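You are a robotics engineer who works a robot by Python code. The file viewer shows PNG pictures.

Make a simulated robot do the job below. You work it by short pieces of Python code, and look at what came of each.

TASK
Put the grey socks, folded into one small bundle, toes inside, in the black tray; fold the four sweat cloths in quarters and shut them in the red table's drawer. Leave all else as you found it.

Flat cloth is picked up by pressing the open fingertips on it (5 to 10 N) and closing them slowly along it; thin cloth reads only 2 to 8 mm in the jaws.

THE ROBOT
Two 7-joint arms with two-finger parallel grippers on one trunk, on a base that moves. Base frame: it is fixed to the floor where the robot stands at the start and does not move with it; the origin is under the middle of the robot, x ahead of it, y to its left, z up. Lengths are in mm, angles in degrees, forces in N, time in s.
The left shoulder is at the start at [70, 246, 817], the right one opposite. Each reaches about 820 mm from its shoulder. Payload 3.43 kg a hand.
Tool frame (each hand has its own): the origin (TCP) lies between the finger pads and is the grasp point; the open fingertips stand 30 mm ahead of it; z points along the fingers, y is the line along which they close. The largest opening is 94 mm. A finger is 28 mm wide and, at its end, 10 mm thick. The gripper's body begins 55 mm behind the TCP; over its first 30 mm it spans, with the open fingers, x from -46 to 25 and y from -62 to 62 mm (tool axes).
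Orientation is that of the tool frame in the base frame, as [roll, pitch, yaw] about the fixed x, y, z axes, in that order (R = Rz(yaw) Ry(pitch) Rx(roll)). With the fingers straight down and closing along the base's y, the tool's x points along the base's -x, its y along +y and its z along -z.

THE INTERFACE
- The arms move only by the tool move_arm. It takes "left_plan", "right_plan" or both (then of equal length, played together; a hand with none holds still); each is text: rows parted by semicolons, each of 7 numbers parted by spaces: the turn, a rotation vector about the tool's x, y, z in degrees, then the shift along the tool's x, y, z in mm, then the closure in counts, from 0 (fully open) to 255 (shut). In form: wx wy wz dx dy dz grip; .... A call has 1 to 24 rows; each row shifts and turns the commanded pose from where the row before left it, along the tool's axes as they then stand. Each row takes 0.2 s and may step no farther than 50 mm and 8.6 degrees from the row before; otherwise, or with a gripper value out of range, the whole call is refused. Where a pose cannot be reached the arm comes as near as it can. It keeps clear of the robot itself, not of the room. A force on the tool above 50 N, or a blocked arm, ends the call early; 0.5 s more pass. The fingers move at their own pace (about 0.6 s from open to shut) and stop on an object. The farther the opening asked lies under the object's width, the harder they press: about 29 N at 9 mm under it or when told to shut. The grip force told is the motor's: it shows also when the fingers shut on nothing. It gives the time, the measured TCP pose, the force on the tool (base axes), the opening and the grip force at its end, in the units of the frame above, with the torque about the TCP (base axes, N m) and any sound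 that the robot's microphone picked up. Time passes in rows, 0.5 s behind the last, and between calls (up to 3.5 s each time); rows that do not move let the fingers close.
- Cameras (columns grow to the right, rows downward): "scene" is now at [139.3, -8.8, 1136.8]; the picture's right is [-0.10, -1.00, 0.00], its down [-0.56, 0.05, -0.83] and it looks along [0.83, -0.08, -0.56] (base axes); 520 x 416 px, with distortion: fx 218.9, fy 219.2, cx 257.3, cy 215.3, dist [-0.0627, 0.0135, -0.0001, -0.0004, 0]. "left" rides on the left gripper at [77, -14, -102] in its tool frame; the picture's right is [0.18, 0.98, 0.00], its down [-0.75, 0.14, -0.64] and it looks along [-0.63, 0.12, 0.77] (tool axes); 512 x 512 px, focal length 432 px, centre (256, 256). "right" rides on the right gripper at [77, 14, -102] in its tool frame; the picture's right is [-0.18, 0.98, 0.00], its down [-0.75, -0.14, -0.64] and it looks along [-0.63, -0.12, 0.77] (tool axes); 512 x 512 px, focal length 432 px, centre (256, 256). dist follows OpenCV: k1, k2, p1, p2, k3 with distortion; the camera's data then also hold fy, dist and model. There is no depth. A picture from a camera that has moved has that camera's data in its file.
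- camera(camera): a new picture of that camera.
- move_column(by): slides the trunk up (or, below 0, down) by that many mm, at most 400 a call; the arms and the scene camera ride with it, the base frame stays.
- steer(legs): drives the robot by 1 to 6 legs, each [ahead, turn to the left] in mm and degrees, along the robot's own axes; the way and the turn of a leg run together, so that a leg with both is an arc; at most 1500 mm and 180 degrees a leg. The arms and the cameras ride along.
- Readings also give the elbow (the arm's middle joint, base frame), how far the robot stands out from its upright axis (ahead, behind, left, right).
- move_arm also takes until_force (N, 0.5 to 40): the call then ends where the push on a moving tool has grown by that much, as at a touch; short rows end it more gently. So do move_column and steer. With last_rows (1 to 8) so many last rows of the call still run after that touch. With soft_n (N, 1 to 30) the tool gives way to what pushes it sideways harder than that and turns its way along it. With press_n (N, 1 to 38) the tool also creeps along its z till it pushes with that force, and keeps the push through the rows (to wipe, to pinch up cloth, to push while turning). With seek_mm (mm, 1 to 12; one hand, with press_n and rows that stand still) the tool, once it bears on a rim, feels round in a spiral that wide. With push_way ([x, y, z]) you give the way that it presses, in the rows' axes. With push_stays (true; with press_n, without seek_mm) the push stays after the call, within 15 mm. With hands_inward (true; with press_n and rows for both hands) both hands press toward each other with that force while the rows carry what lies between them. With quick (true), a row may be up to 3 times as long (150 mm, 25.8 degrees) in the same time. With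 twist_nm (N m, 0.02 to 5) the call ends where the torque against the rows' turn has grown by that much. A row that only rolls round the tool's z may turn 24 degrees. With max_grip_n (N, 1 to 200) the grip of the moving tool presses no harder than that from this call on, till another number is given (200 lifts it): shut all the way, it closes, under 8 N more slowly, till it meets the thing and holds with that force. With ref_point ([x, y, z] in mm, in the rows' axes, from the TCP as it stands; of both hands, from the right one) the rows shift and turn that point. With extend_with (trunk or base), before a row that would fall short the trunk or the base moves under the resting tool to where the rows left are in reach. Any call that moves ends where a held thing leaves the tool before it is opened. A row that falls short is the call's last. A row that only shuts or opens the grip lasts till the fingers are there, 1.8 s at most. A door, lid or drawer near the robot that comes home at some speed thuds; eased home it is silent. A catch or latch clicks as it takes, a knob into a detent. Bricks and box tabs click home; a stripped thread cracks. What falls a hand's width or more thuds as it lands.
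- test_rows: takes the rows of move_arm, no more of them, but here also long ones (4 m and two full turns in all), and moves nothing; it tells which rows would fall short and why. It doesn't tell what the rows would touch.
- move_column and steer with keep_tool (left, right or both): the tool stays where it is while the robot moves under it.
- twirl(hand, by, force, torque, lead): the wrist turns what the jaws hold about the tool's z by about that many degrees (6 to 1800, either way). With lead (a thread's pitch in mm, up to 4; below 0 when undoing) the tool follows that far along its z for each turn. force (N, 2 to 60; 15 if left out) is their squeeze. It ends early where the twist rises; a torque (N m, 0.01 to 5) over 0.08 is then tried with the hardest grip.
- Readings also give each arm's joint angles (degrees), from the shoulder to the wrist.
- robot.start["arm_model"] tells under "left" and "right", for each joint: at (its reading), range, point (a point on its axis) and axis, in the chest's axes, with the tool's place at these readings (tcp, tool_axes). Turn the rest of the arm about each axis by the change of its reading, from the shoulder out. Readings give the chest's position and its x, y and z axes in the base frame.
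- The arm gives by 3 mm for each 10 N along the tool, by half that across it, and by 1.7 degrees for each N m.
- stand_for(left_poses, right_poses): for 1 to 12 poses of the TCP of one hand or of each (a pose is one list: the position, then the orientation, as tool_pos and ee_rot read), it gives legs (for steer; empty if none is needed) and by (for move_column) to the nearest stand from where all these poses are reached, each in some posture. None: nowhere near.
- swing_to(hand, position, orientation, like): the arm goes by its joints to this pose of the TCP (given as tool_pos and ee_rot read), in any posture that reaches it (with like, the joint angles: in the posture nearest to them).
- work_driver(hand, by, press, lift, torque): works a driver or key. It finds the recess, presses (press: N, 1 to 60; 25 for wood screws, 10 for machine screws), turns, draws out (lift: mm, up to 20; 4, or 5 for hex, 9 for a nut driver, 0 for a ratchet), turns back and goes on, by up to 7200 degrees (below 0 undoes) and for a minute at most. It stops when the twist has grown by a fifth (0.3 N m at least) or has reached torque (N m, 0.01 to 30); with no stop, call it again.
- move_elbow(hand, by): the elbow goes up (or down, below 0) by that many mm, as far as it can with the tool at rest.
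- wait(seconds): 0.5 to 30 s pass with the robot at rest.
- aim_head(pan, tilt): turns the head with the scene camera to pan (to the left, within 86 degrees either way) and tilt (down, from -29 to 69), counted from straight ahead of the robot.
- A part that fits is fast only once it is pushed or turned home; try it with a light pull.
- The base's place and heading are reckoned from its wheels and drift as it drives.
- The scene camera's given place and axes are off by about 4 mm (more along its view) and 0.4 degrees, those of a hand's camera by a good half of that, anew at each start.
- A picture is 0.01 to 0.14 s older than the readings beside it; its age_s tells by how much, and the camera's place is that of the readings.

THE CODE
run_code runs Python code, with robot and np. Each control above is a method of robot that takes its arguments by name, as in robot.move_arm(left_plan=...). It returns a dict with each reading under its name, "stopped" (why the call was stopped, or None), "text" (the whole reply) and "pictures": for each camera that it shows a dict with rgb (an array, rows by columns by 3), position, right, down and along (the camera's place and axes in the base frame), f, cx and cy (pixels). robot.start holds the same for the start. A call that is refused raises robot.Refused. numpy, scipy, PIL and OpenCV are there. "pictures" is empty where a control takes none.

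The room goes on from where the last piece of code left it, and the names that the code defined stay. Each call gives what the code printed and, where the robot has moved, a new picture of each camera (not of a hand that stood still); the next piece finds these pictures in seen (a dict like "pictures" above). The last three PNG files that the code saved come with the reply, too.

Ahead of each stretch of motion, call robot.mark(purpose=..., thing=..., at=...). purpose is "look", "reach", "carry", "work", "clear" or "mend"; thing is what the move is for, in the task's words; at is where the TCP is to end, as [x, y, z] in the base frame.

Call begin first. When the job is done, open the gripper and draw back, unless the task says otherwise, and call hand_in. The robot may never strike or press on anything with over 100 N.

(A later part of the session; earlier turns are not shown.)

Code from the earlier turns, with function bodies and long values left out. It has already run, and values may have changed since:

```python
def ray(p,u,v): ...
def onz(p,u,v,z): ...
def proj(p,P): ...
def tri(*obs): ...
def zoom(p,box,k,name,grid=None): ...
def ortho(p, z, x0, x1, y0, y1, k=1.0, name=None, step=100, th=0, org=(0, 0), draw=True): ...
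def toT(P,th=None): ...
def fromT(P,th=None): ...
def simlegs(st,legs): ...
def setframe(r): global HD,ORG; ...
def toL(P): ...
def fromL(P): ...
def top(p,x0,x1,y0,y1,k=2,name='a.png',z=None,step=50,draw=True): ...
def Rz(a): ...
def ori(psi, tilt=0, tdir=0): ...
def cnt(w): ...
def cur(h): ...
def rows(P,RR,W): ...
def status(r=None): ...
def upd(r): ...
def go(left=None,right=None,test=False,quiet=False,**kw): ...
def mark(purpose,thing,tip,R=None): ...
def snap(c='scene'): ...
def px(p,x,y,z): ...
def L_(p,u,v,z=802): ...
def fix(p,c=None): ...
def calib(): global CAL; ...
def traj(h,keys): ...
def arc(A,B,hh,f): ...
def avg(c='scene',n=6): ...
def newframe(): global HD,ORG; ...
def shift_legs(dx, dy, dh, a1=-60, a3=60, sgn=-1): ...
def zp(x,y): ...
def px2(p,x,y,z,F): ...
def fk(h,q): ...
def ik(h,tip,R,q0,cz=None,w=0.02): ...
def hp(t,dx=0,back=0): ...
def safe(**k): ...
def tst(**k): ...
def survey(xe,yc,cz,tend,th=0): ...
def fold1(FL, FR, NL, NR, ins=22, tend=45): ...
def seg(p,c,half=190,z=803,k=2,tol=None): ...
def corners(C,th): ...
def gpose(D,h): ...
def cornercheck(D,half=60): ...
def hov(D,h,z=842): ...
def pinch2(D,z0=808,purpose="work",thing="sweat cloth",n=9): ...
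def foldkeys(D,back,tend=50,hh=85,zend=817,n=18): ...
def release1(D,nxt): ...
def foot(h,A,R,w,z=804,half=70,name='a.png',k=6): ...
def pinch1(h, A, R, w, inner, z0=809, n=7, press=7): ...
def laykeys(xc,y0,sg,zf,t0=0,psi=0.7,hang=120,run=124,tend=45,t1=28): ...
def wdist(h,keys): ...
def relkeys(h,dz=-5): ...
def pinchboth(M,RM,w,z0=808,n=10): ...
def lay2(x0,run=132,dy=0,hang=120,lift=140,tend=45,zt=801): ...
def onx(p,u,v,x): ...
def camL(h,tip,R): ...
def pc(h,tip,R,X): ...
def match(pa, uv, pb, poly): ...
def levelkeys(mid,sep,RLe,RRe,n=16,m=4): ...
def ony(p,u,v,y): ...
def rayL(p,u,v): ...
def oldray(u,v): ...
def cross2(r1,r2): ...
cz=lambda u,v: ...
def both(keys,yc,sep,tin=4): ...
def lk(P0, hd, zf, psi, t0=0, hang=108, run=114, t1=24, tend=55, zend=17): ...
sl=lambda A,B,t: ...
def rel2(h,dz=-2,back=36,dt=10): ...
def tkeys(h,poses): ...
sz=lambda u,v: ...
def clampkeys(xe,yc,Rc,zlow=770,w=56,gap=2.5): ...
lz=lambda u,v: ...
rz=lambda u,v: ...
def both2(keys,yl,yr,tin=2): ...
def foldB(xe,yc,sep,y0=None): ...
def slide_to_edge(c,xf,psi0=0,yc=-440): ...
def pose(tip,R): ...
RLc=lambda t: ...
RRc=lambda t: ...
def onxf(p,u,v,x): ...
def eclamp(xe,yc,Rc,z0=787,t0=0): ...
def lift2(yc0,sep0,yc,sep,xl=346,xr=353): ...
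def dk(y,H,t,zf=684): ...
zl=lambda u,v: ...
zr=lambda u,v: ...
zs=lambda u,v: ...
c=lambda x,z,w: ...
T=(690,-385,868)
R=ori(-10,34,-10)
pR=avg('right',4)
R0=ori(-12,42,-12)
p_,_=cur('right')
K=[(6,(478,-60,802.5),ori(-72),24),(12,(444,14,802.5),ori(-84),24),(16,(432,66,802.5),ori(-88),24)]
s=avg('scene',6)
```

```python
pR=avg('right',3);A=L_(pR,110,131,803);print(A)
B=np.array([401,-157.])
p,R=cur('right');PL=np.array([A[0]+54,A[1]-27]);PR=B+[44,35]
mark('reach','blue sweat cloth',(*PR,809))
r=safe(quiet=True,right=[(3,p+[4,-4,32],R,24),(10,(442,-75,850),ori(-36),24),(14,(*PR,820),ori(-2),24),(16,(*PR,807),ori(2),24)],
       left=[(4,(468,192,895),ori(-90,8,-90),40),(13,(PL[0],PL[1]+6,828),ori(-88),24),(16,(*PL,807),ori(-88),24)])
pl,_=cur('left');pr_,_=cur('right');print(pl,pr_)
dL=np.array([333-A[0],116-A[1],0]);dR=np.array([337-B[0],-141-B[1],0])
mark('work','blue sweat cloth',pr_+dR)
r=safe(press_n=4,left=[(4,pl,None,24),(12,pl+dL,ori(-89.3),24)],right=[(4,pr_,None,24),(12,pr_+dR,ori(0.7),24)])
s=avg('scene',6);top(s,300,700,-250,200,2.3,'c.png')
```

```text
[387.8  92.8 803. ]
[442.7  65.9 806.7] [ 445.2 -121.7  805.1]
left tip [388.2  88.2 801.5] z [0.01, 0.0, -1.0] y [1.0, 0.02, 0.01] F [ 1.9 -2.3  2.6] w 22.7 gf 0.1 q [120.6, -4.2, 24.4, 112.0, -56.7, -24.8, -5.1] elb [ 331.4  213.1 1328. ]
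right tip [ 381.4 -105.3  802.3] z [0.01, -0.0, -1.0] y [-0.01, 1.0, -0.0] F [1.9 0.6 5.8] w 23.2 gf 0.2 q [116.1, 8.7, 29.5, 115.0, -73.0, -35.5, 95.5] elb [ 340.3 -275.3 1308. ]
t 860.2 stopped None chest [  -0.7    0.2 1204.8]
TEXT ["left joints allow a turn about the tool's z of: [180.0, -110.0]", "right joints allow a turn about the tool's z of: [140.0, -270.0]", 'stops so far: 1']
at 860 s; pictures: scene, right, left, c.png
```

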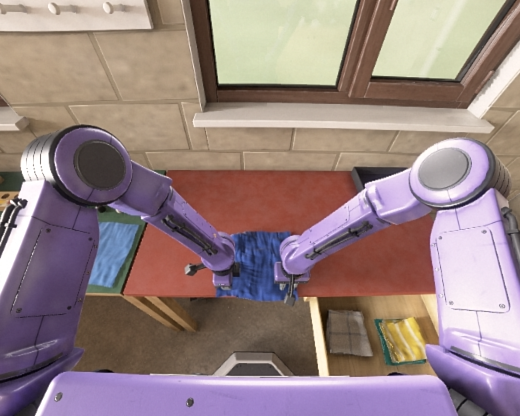

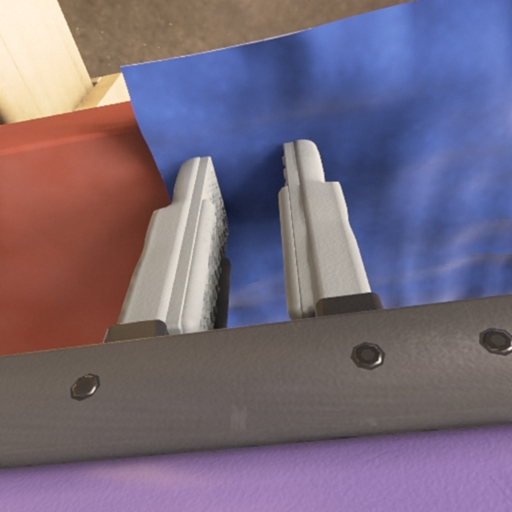

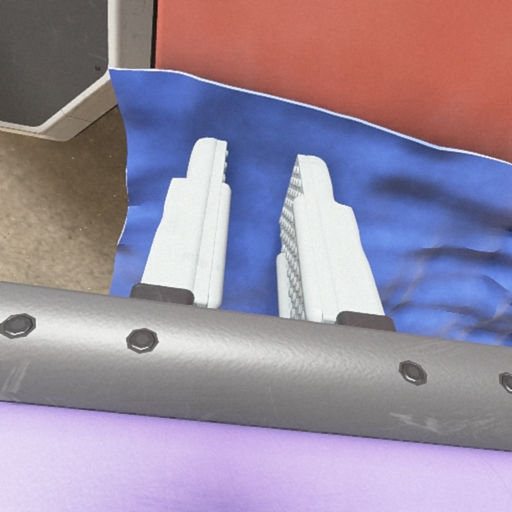

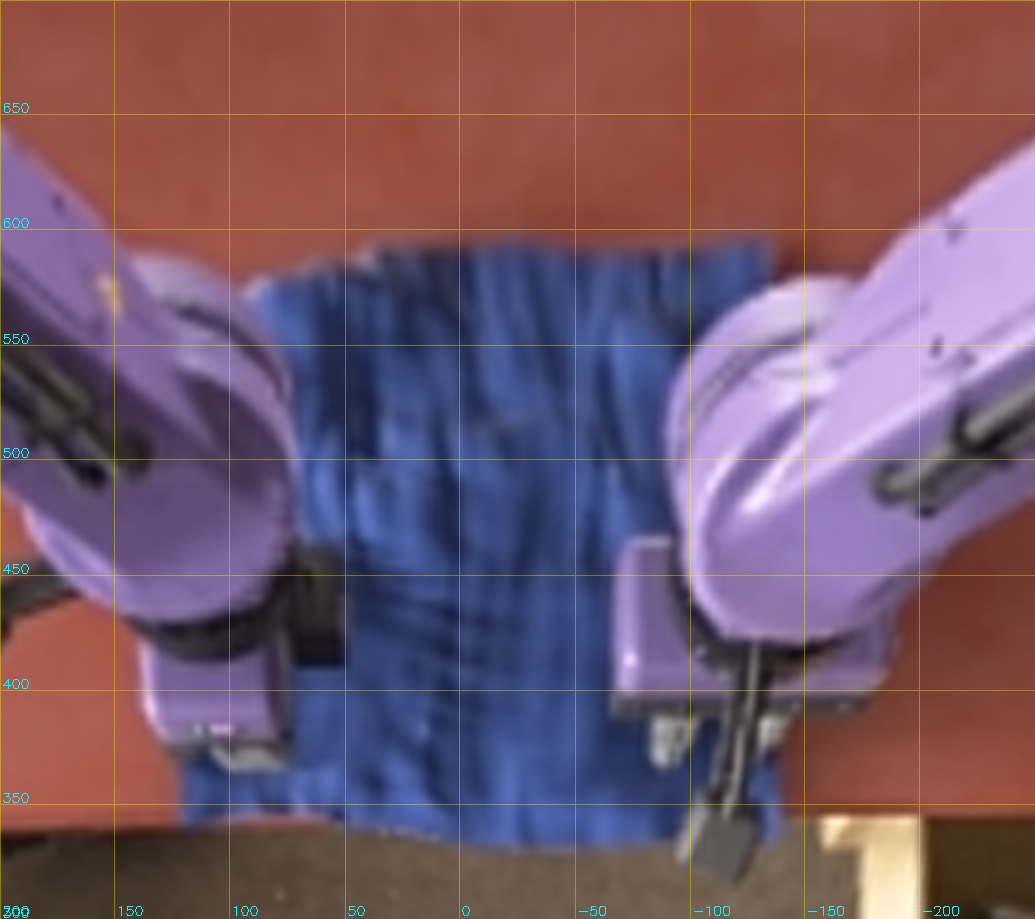

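```python
pL=avg('left',3);pR=avg('right',3)
print('A',L_(pL,109,69,802),L_(pL,122,110,802),L_(pL,128,150,802),'edge',L_(pL,156,60,801),'B',L_(pR,121,67,802),L_(pR,220,49,802))
for nm,p_,uv,q in(('A',pL,(109,69),(338,120)),('B',pR,(121,67),(333,-139))):
    w=proj(s,fromL([*q,800])[None])[0];X,e=tri((p_,*uv),(s,*w));print(nm,toL(X).round(1),e)
```

```text
A [337.  118.8 802. ] [340.7 107.3 802. ] [342.7  94.1 802. ] edge [350.  123.7 801. ] B [ 335.8 -137.   802. ] [ 336.  -107.5  802. ]
A [337.2 119.3 803.1] [0.2, 0.2]
B [ 338.6 -142.3  785.4] [1.2, 1.2]
at 860 s; pictures: none, as the robot has not moved
```

```python
pl,_=cur('left');pr_,_=cur('right')
r=safe(press_n=4,quiet=True,left=[(3,pl+[-9,0,0],None,24)],right=[(3,pr_+[-1,0,0],None,24)])
pl,_=cur('left');pr_,_=cur('right');yL,yR=104,-125
KL=[(3,pl+[2,2,40],RLc(3),24),(7,(380,yL-4,850),RLc(24),24),(12,(355,yL,840),RLc(50),26),(16,(318,yL,824),RLc(66),32),(19,(316,yL,803),RLc(68),36)]
KR=[(3,pr_+[0,-2,40],ori(10,3,.7),24),(7,(378,-114,852),ori(38,17,.7),24),(12,(360,-121,842),ori(70,39,.7),26),(16,(324,yR,826),ori(88,60,.7),32),(19,(321,yR,803),RRc(68),36)]
mark('reach','blue sweat cloth',(351,yR,800),RRc(68))
r=safe(left=KL,right=KR)
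pL=avg('left',3);pR=avg('right',3);s=avg('scene',6);top(s,280,480,-200,170,3,'c.png')
```

```text
left tip [314.8 105.2 801.8] z [0.93, 0.01, -0.37] y [0.37, 0.0, 0.93] F [ 0.9 -4.8 -1.9] w 34.8 gf 0.1 q [79.5, -16.2, 19.6, 122.5, -93.0, -154.2, 148.1] elb [ 335.4  155.8 1128. ]
right tip [ 320.2 -125.8  801.8] z [0.93, 0.01, -0.38] y [-0.38, 0.0, -0.93] F [ 1.5 -0.8  2.4] w 36.5 gf 0.0 q [79.6, -10.5, 17.5, 124.6, -100.1, -154.7, 146.6] elb [ 343.  -185.1 1127. ]
t 866.0 stopped None chest [  -0.3    0.3 1205.9]
TEXT ["left joints allow a turn about the tool's z of: [320.0, -90.0]", "right joints allow a turn about the tool's z of: [80.0, -320.0]", 'stops so far: 1']
at 866 s; pictures: scene, right, left, c.png
```

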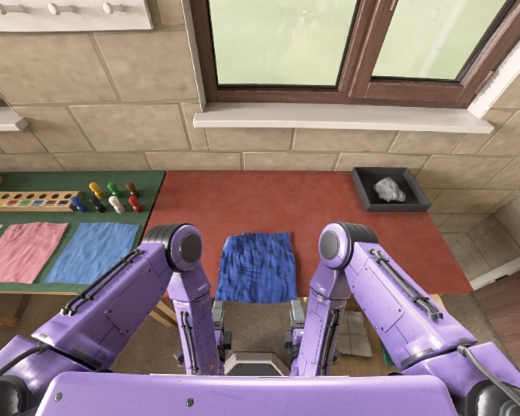

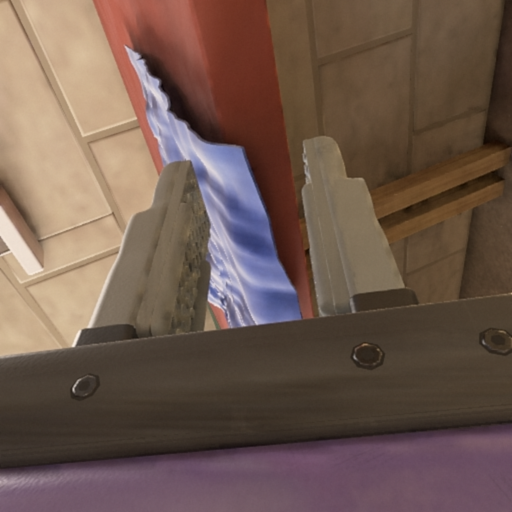

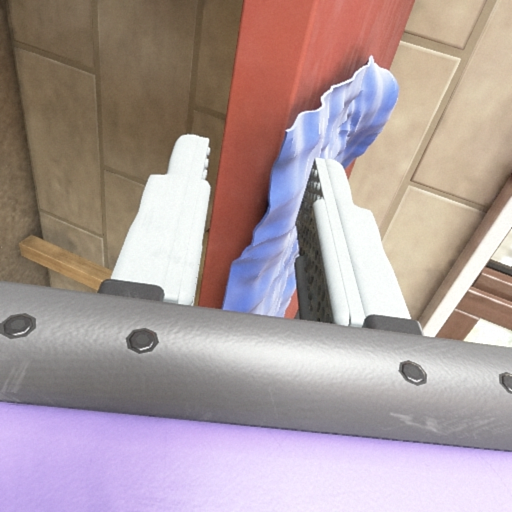

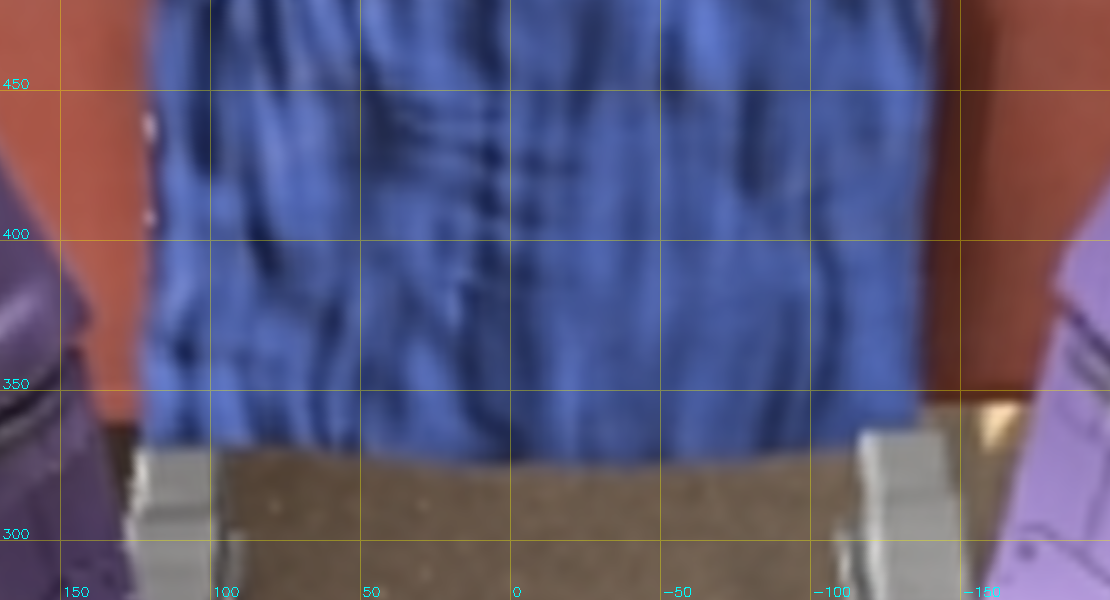

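```python
print('A',ony(pL,286,131,121),'B',ony(pR,242,146,-136))
r=safe(left=eclamp(347.5,107,RLc(68),787),right=eclamp(350,-122.5,RRc(68),786))
```

```text
A [329.9 121.  803.1] B [ 331.5 -136.   800.6]
left tip [349.  106.8 802.3] z [0.93, 0.01, -0.36] y [0.36, 0.0, 0.93] F [ 2.  -4.6  6.1] w 1.9 gf 29.1 q [82.1, -10.8, 20.7, 120.9, -106.3, -144.6, 135.4] elb [ 345.5  182.2 1140. ]
right tip [ 351.3 -121.7  802.8] z [0.93, 0.01, -0.36] y [-0.36, -0.0, -0.93] F [ 4.  -2.  11.1] w 1.9 gf 28.8 q [83.6, -11.8, 17.1, 122.4, -108.0, -143.1, 137.8] elb [ 346.8 -178.2 1147. ]
t 868.0 stopped None chest [  -1.1    0.1 1206. ]
TEXT ["left joints allow a turn about the tool's z of: [310.0, -90.0]", "right joints allow a turn about the tool's z of: [90.0, -310.0]", 'stops so far: 1']
at 868 s; pictures: scene, right, left
```

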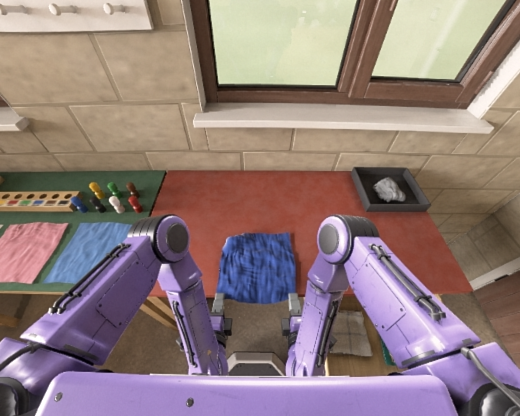

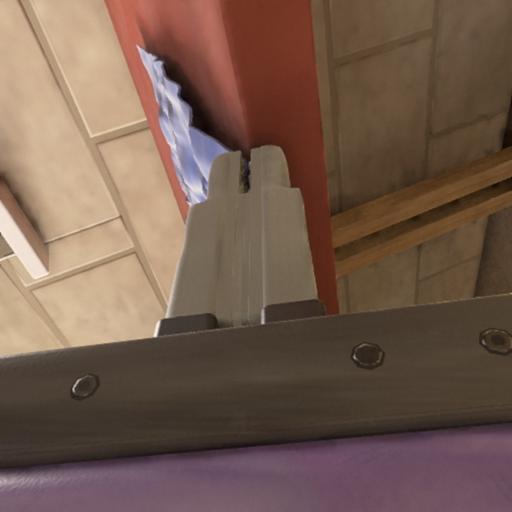

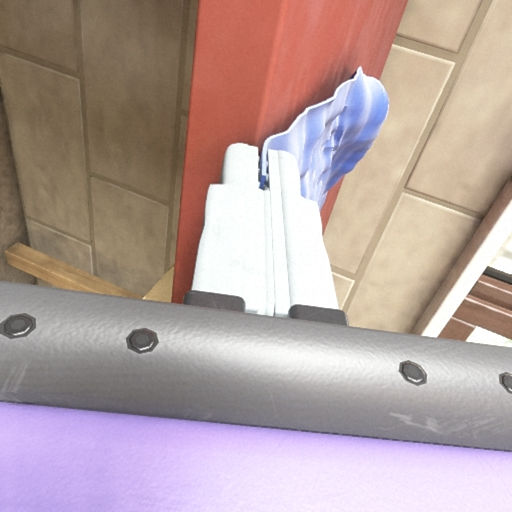

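```python
K=lift2(-7.5,228.5,-55,233,xl=348,xr=352)
mark('work','blue sweat cloth',(425,-171,1095))
r=safe(**K)
s=avg('scene',4);zoom(s,(170,120,420,320),4,'a.png');pR=avg('right',3);pL=avg('left',3)
```

```text
left tip [ 428.3   60.5 1092.8] z [-0.01, -0.06, -1.0] y [1.0, 0.0, -0.01] F [ 0.  -0.2 -0.5] w 1.9 gf 28.9 q [140.6, 24.5, 53.6, 108.5, -22.8, -80.3, -6.6] elb [ 256.6  345.2 1406. ]
right tip [ 428.  -170.5 1093.7] z [-0.01, 0.05, -1.0] y [-1.0, -0.0, 0.01] F [-0.2  0.6 -0.5] w 1.9 gf 28.9 q [158.1, 30.8, 30.8, 116.1, -17.2, -75.1, -27.4] elb [ 188.8 -381.3 1434. ]
t 872.6 stopped None chest [  -0.2   -0.  1205.6]
TEXT ["left joints allow a turn about the tool's z of: [230.0, -230.0]", "right joints allow a turn about the tool's z of: [230.0, -220.0]", 'stops so far: 1']
at 873 s; pictures: scene, right, left, a.png
```

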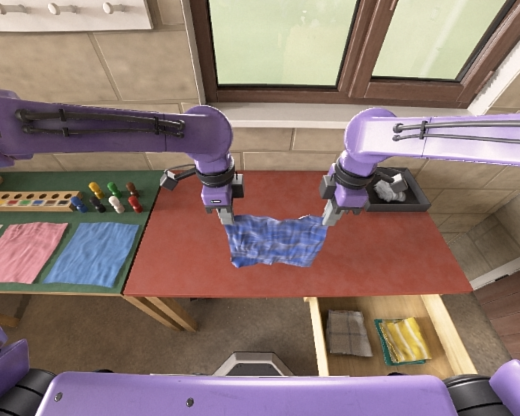

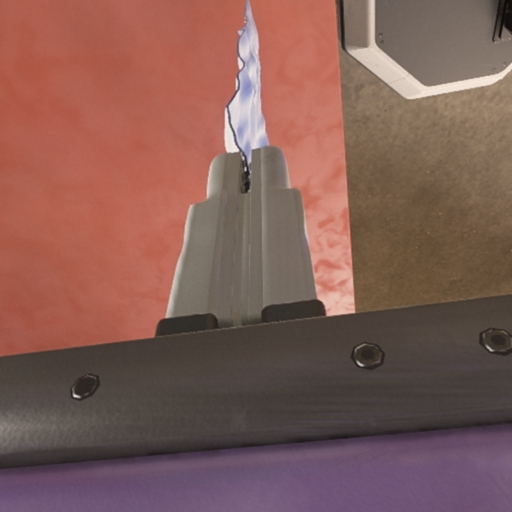

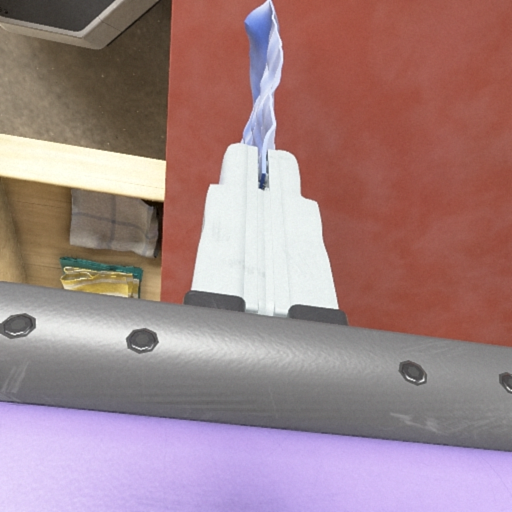

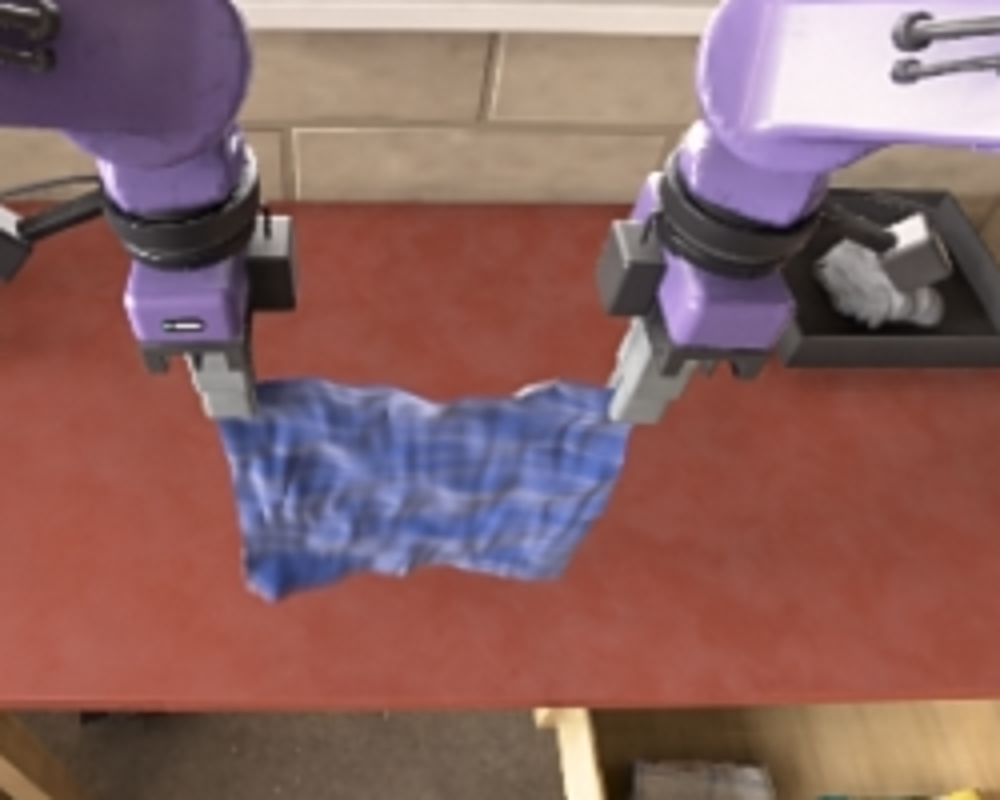

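```python
zoom(pL,(220,0,310,150),6,'b.png');print(onxf(s,170+560/4,120+578/4,428),onxf(s,170+248/4,120+588/4,428))
K=both([(4,412,252,0),(6,408,232,0),(10,465,214,0),(12,500,194,0),(16,543,154,0),(20,578,115,0)],-55,236,tin=3)
mark('work','blue sweat cloth',(578,-173,917))
r=safe(**K)
s=avg('scene',6);top(s,350,700,-250,150,2.5,'c.png')
```

```text
[ 428.  -178.3  860.4] [428.   71.8 835. ]
left tip [577.2  64.2 915.5] z [-0.0, -0.05, -1.0] y [1.0, 0.0, -0.0] F [ 0.5 -3.4 -0.6] w 1.9 gf 28.9 q [107.9, 10.9, 48.8, 72.0, -36.1, -71.0, -24.9] elb [ 350.1  278.9 1276. ]
right tip [ 577.9 -173.3  916.4] z [0.0, 0.05, -1.0] y [-1.0, 0.0, 0.0] F [-0.5  2.6  0.4] w 1.9 gf 29.2 q [117.8, 18.4, 32.5, 80.1, -27.6, -62.0, -41.5] elb [ 329.1 -322.3 1314. ]
t 877.8 stopped None chest [  -0.4    0.  1205.7]
TEXT ["left joints allow a turn about the tool's z of: [160.0, -230.0]", "right joints allow a turn about the tool's z of: [250.0, -150.0]", 'stops so far: 1']
at 878 s; pictures: scene, right, left, b.png, c.png
```

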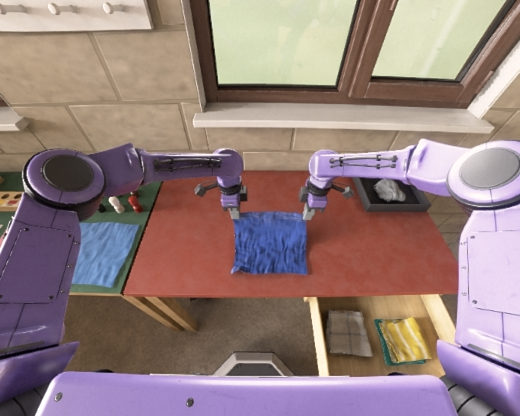

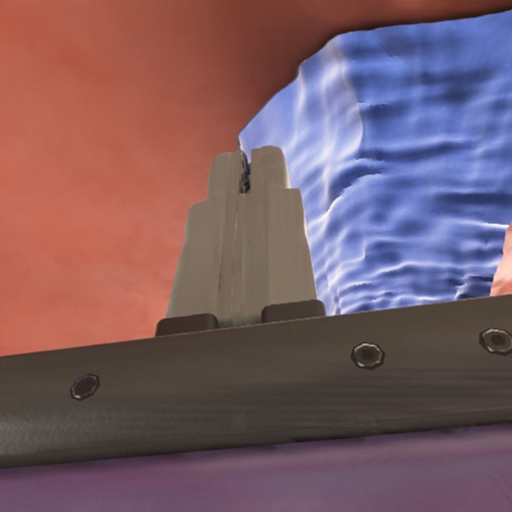

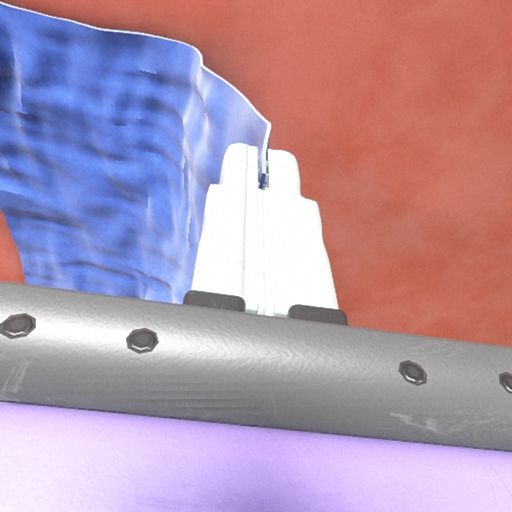

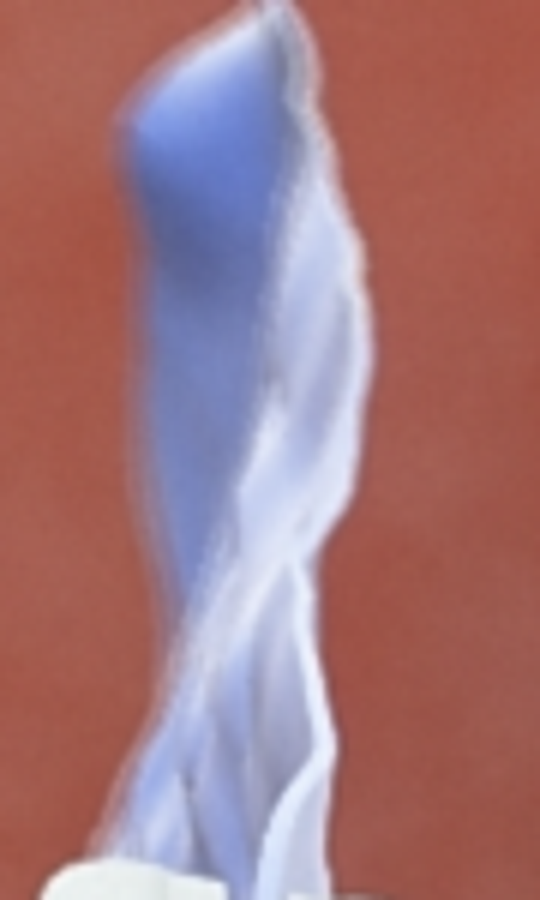

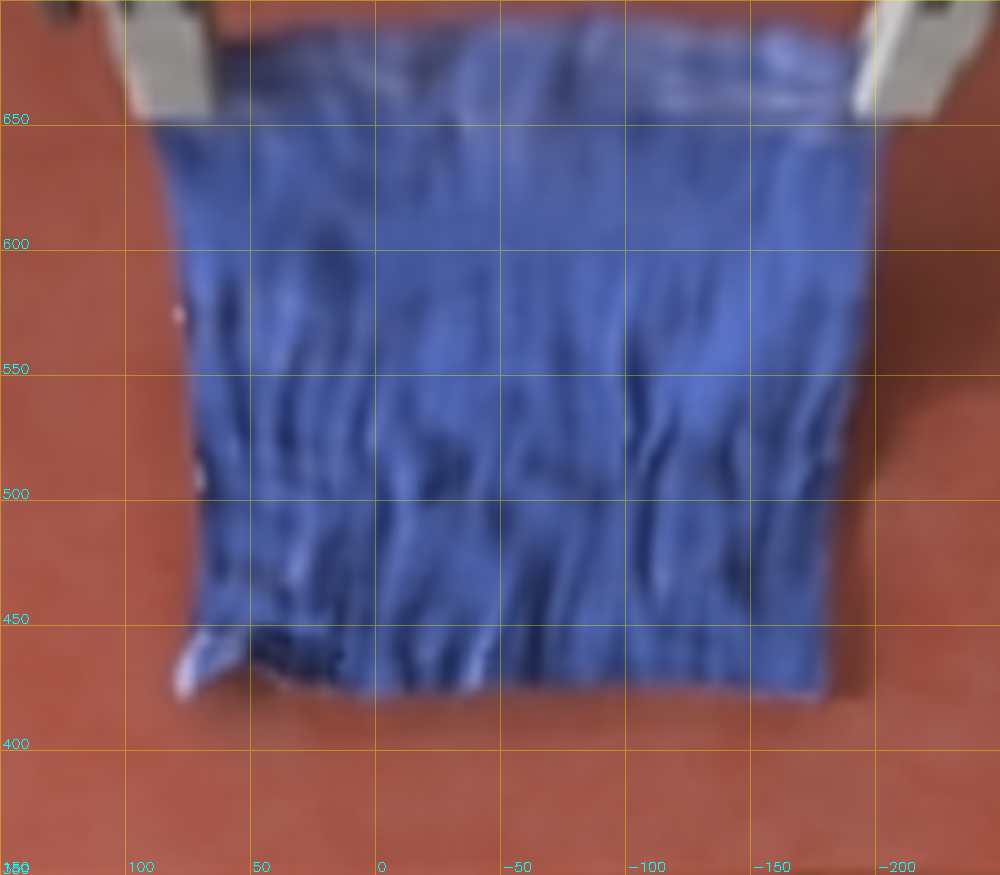

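```python
xe=422
K=both([(3,xe+130,112,0),(6,xe+99,105,9),(9,xe+71,90,20),(12,xe+50,66,31),(15,xe+37,39,41),(18,xe+28,14,47)],-52,234,tin=2)
mark('work','blue sweat cloth',K['right'][-1][1],K['right'][-1][2])
r=safe(**K,quiet=True)
pR=avg('right',2);pL=avg('left',2);zoom(pR,(0,0,512,330),1.5,'a.png');zoom(pL,(0,0,512,330),1.5,'b.png')
kl,el=rel2('left');kr,er=rel2('right');cy=(487,-52)
KL=kl+[(11,el+[5,20,45],ori(-90,24,-15),30),(22,(470,200,900),ori(-90,10,-90),48)]
KR=kr+[(10,er+[6,0,40],ori(82,27,0),34),(17,(468,-105,872),ori(41,12,0),70),(24,(*cy,845),ori(0),88)]
mark('clear','blue sweat cloth',(*cy,845))
r=safe(left=KL,right=KR)
s=avg('scene',6);top(s,350,700,-250,150,2.5,'c.png')
```

```text
left tip [470.5 200.8 899.8] z [-0.0, -0.17, -0.99] y [1.0, 0.0, -0.0] F [ 0.4 -0.4 -0.5] w 46.4 gf 0.1 q [136.2, -16.3, -8.5, 109.3, -141.8, 43.5, 41.3] elb [ 283.9  169.2 1387. ]
right tip [488.6 -52.1 844.8] z [0.0, -0.0, -1.0] y [0.0, 1.0, 0.0] F [-0.5 -0.6 -0.5] w 88.6 gf 0.1 q [115.8, -0.2, 32.0, 90.5, 119.7, 46.2, -135.9] elb [ 341.5 -229.2 1309. ]
t 889.0 stopped None chest [  -0.2    0.2 1205.9]
TEXT ["left joints allow a turn about the tool's z of: [230.0, 0.0]", "right joints allow a turn about the tool's z of: [330.0, -40.0]", 'stops so far: 1']
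at 889 s; pictures: scene, right, left, a.png, b.png, c.png
```

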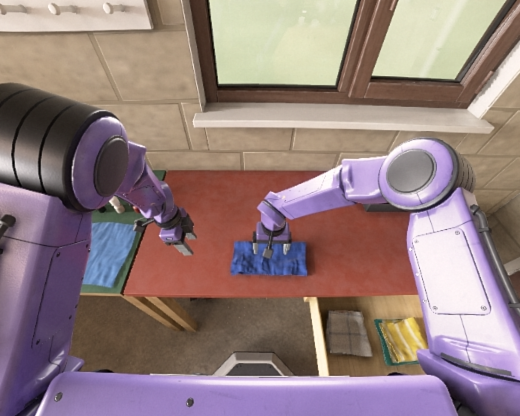

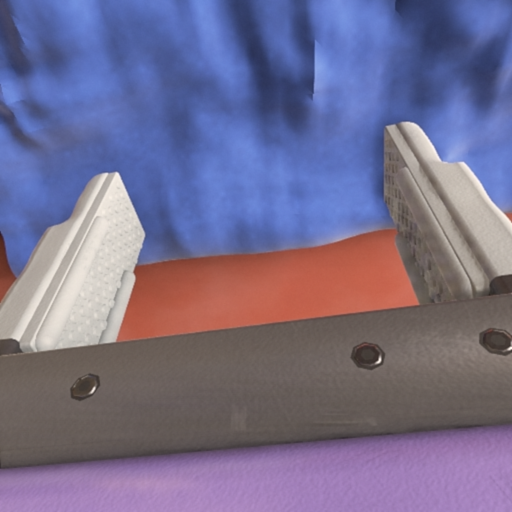

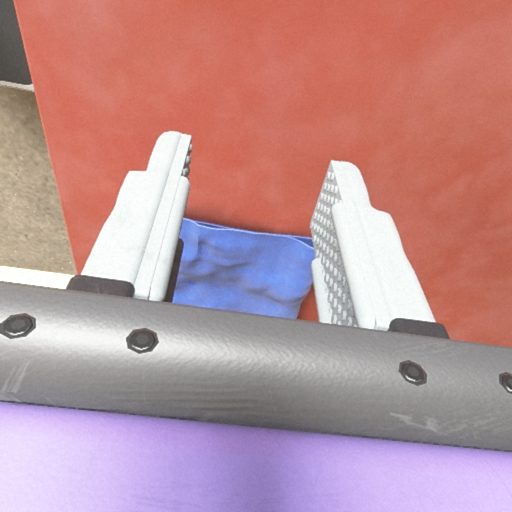

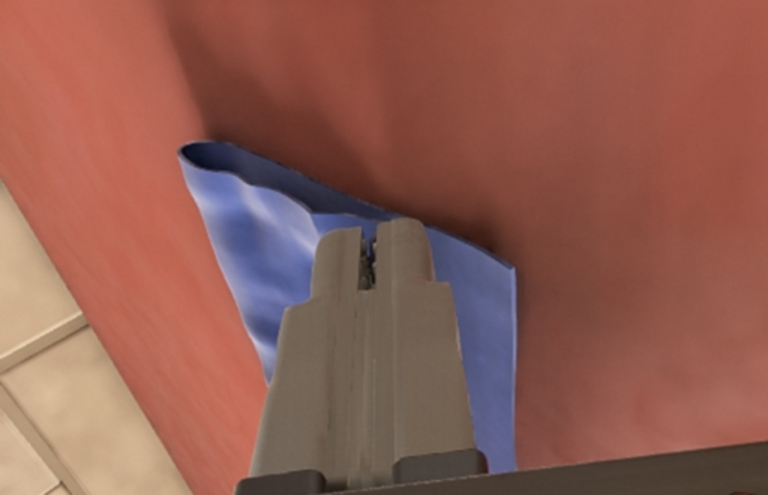

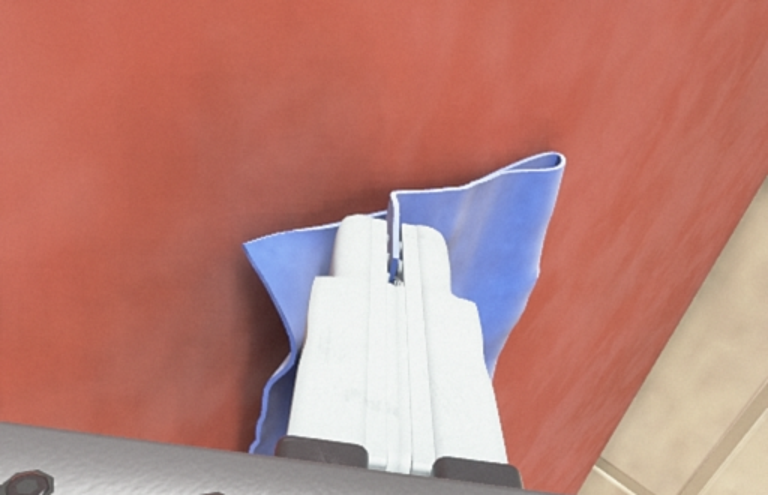

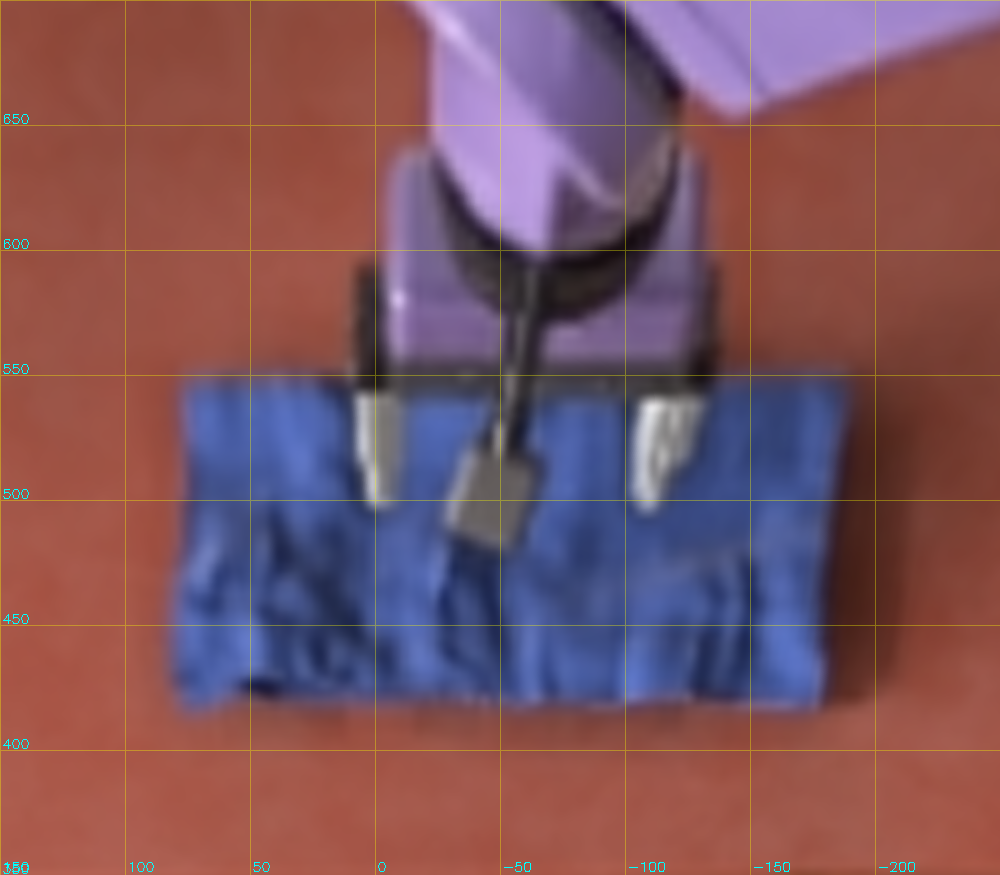

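```python
c0=(484,-52);z=803
def sk(sg,xf=478,yc=-440):
    f=lambda t:c0[1]+(yc-c0[1])*t
    return [(3,(*c0,z),ori(0),88),(6,(c0[0]+14,f(.12),z),ori(6*sg),88),(12,(516,f(.47),z),ori(45*sg),88),(18,(508,f(.85),z),ori(84*sg),88),(21,(494,f(.975),z),ori(.7+90*sg),88),(24,(xf,yc,z),ori(.7+90*sg),88)]
for sg in (1,-1):
    print(sg);t=go(right=sk(sg),test=True)
    ps=.7+90*sg
    print(tkeys('right',[(k[1],k[2]) for k in sk(sg)]+[((465,-440,840),ori(ps)),((378,-446,862),ori(ps,38,.7)),((322,-446,835),ori(ps,68,.7)),((324,-446,805),ori(ps,68,.7)),((357,-446,803),ori(ps,68,.7)),((372,-446,920),ori(ps,32,.7)),((372,-446,1040),ori(ps,8,.7)),((470,-420,1000),ori(ps/2)),((490,-400,930),ori(0))]))
print(robot.start['arm_model']['right'] if 0 else [ (j['range']) for j in robot.start['arm_model']['right']['joints']] if 'joints' in robot.start['arm_model']['right'] else robot.start['arm_model']['right'])
```

```text
1
right max step [26.4  6.5]
right hand would fall short: row 11, 12, 13, 14, 15, 16, 17, 18 (row 11: joint 7 at its end (1 is at the shoulder); short by 25.0 mm and 7.0 degrees; another posture of the arm reaches the last pose; with extend_with the robot looks for a place from which the rows are in reach)
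right hand would fall short: row 3, 4, 5, 6, 7, 8 (row 3: joint 7 at its end (1 is at the shoulder); short by 51.0 mm and 15.0 degrees; another posture of the arm reaches the last pose; with extend_with the robot looks for a place from which the rows are in reach)
-1
right max step [26.4  6.5]
every row is in reach
every row is in reach
{'at': [152.26, 35.02, 65.59, 115.27, -6.86, -104.22, 99.64], 'range': [[-66.0, 170.0], [-23.0, 147.0], [-147.0, 147.0], [2.0, 144.0], [-164.0, 164.0], [-164.0, 164.0], [-172.0, 172.0]], 'point': [[69.9, -177.1, 0.1], [69.9, -246.3, 0.1], [103.0, -296.2, 63.0], [198.3, -390.4, 218.0], [257.8, -297.9, 233.9], [346.0, -88.8, 219.1], [346.2, -88.8, 164.1]], 'axis': [[0.0, -1.0, 0.0], [0.8851, 0.0, -0.4653], [0.3811, -0.5739, 0.7249], [-0.6957, 0.3384, 0.6337], [0.3879, 0.9194, -0.065], [0.8547, 0.1482, -0.4975], [0.0031, -0.0002, -1.0]], 'slides': [False, False, False, False, False, False, False], 'tcp': [346.6, -88.8, 29.1], 'tool_axes': [[-1.0, -0.0039, -0.0031], [-0.0039, 1.0, -0.0003], [0.0031, -0.0002, -1.0]]}
at 889 s; pictures: scene
```

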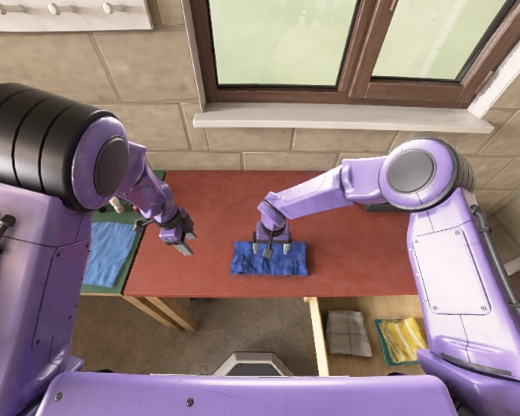

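```python
mark('work','blue sweat cloth',(476,-440,802))
go(quiet=True,right=[(4,(*c0,809),ori(0),88)])
p_,_=cur('right');z=p_[2]
r=go(press_n=4,right=sk(-1,476))
s=avg('scene',8);top(s,300,650,-580,-300,2.8,'c.png',z=804)
```

```text
left tip [470.3 200.9 900. ] z [-0.0, -0.17, -0.98] y [1.0, 0.0, -0.0] F [ 0.4 -0.3 -0.6] w 46.4 gf 0.1 q [136.2, -16.3, -8.5, 109.3, -141.8, 43.5, 41.3] elb [ 283.9  169.2 1387. ]
right tip [ 476.5 -440.1  803.2] z [0.0, -0.01, -1.0] y [1.0, 0.02, 0.0] F [ 1.4 -1.   2.2] w 88.3 gf 0.1 q [120.1, 43.1, 5.8, 89.6, 120.0, 40.0, -93.6] elb [ 269.  -442.1 1288. ]
t 895.6 stopped None chest [  -0.6    0.4 1205.9]
TEXT ["right joints allow a turn about the tool's z of: [290.0, -80.0]", 'stops so far: 1']
at 896 s; pictures: scene, right, c.png
```

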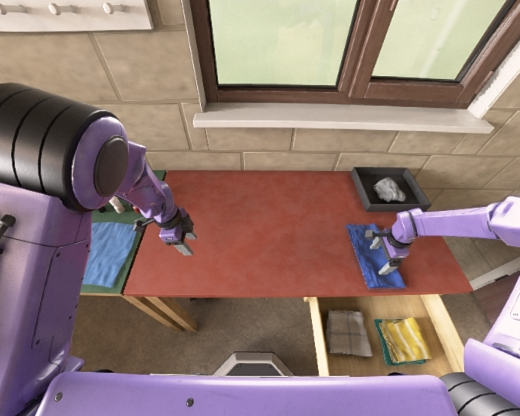

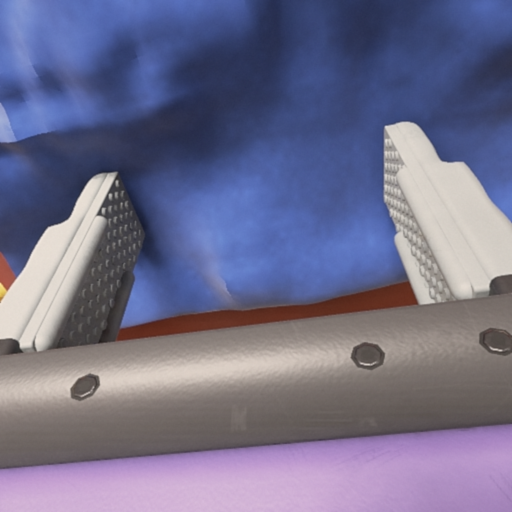

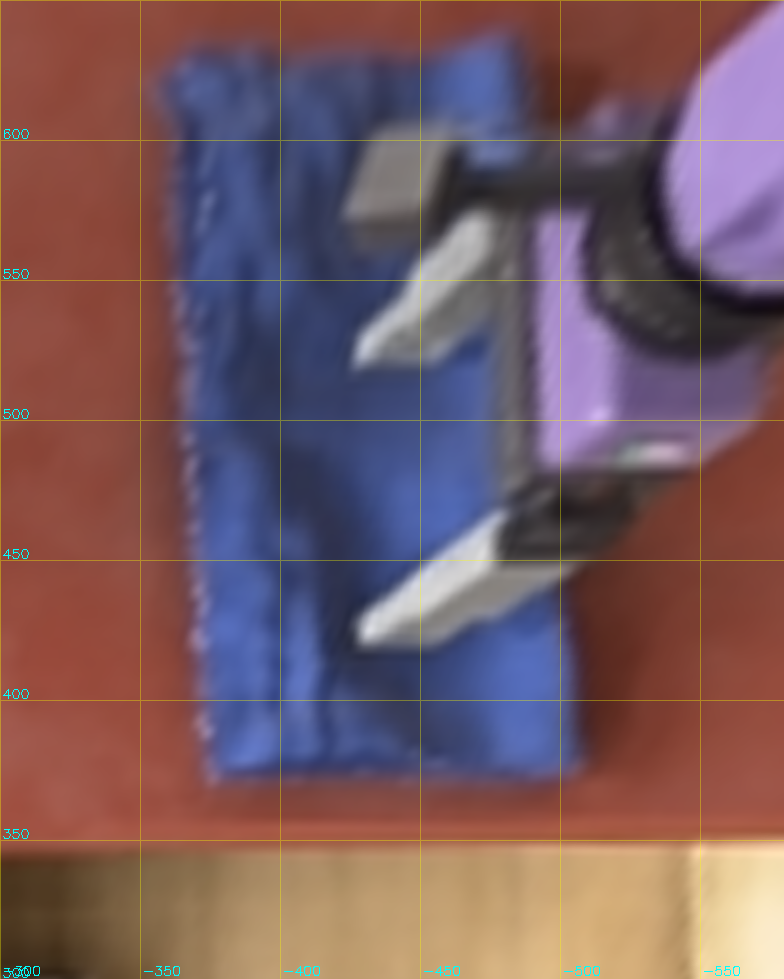

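```python
p,R=cur('right')
r=safe(press_n=5,quiet=True,right=[(1,p,None,88),(6,p+[-33.5,-3,0],None,88)])
s=avg('scene',8);top(s,300,450,-540,-350,5,'a.png',z=803)
p,R=cur('right');Rc=ori(-89.3,68,.7);yc=-443
K=[(3,p+[-3,0,35],R,80),(9,(376,yc,862),ori(-89.3,38,.7),48),(13,(322,yc,835),Rc,40),(16,(324,yc,805),Rc,40)]
mark('reach','blue sweat cloth',(354,yc,800),Rc)
r=safe(right=K)
s=avg('scene',6);top(s,300,450,-540,-350,5,'c.png',z=803);pR=avg('right',3);zoom(pR,(100,0,400,330),3,'b.png')
```

```text
left tip [470.  199.8 900.3] z [-0.0, -0.17, -0.99] y [1.0, 0.0, -0.0] F [ 0.2 -0.1 -0.8] w 46.4 gf 0.0 q [136.3, -16.3, -8.4, 109.4, -141.8, 43.5, 41.4] elb [ 283.9  169.2 1387. ]
right tip [ 323.1 -443.6  803.6] z [0.93, 0.01, -0.38] y [0.38, 0.0, 0.93] F [ 2.2 -1.2  2.2] w 40.5 gf 0.1 q [124.9, 78.0, -31.9, 116.6, 131.4, -83.2, -87.2] elb [ 120.5 -532.3 1211. ]
t 900.9 stopped None chest [  -0.6   -0.3 1205.9]
TEXT ["right joints allow a turn about the tool's z of: [260.0, -110.0]", 'stops so far: 1']
at 901 s; pictures: scene, right, a.png, c.png, b.png
```

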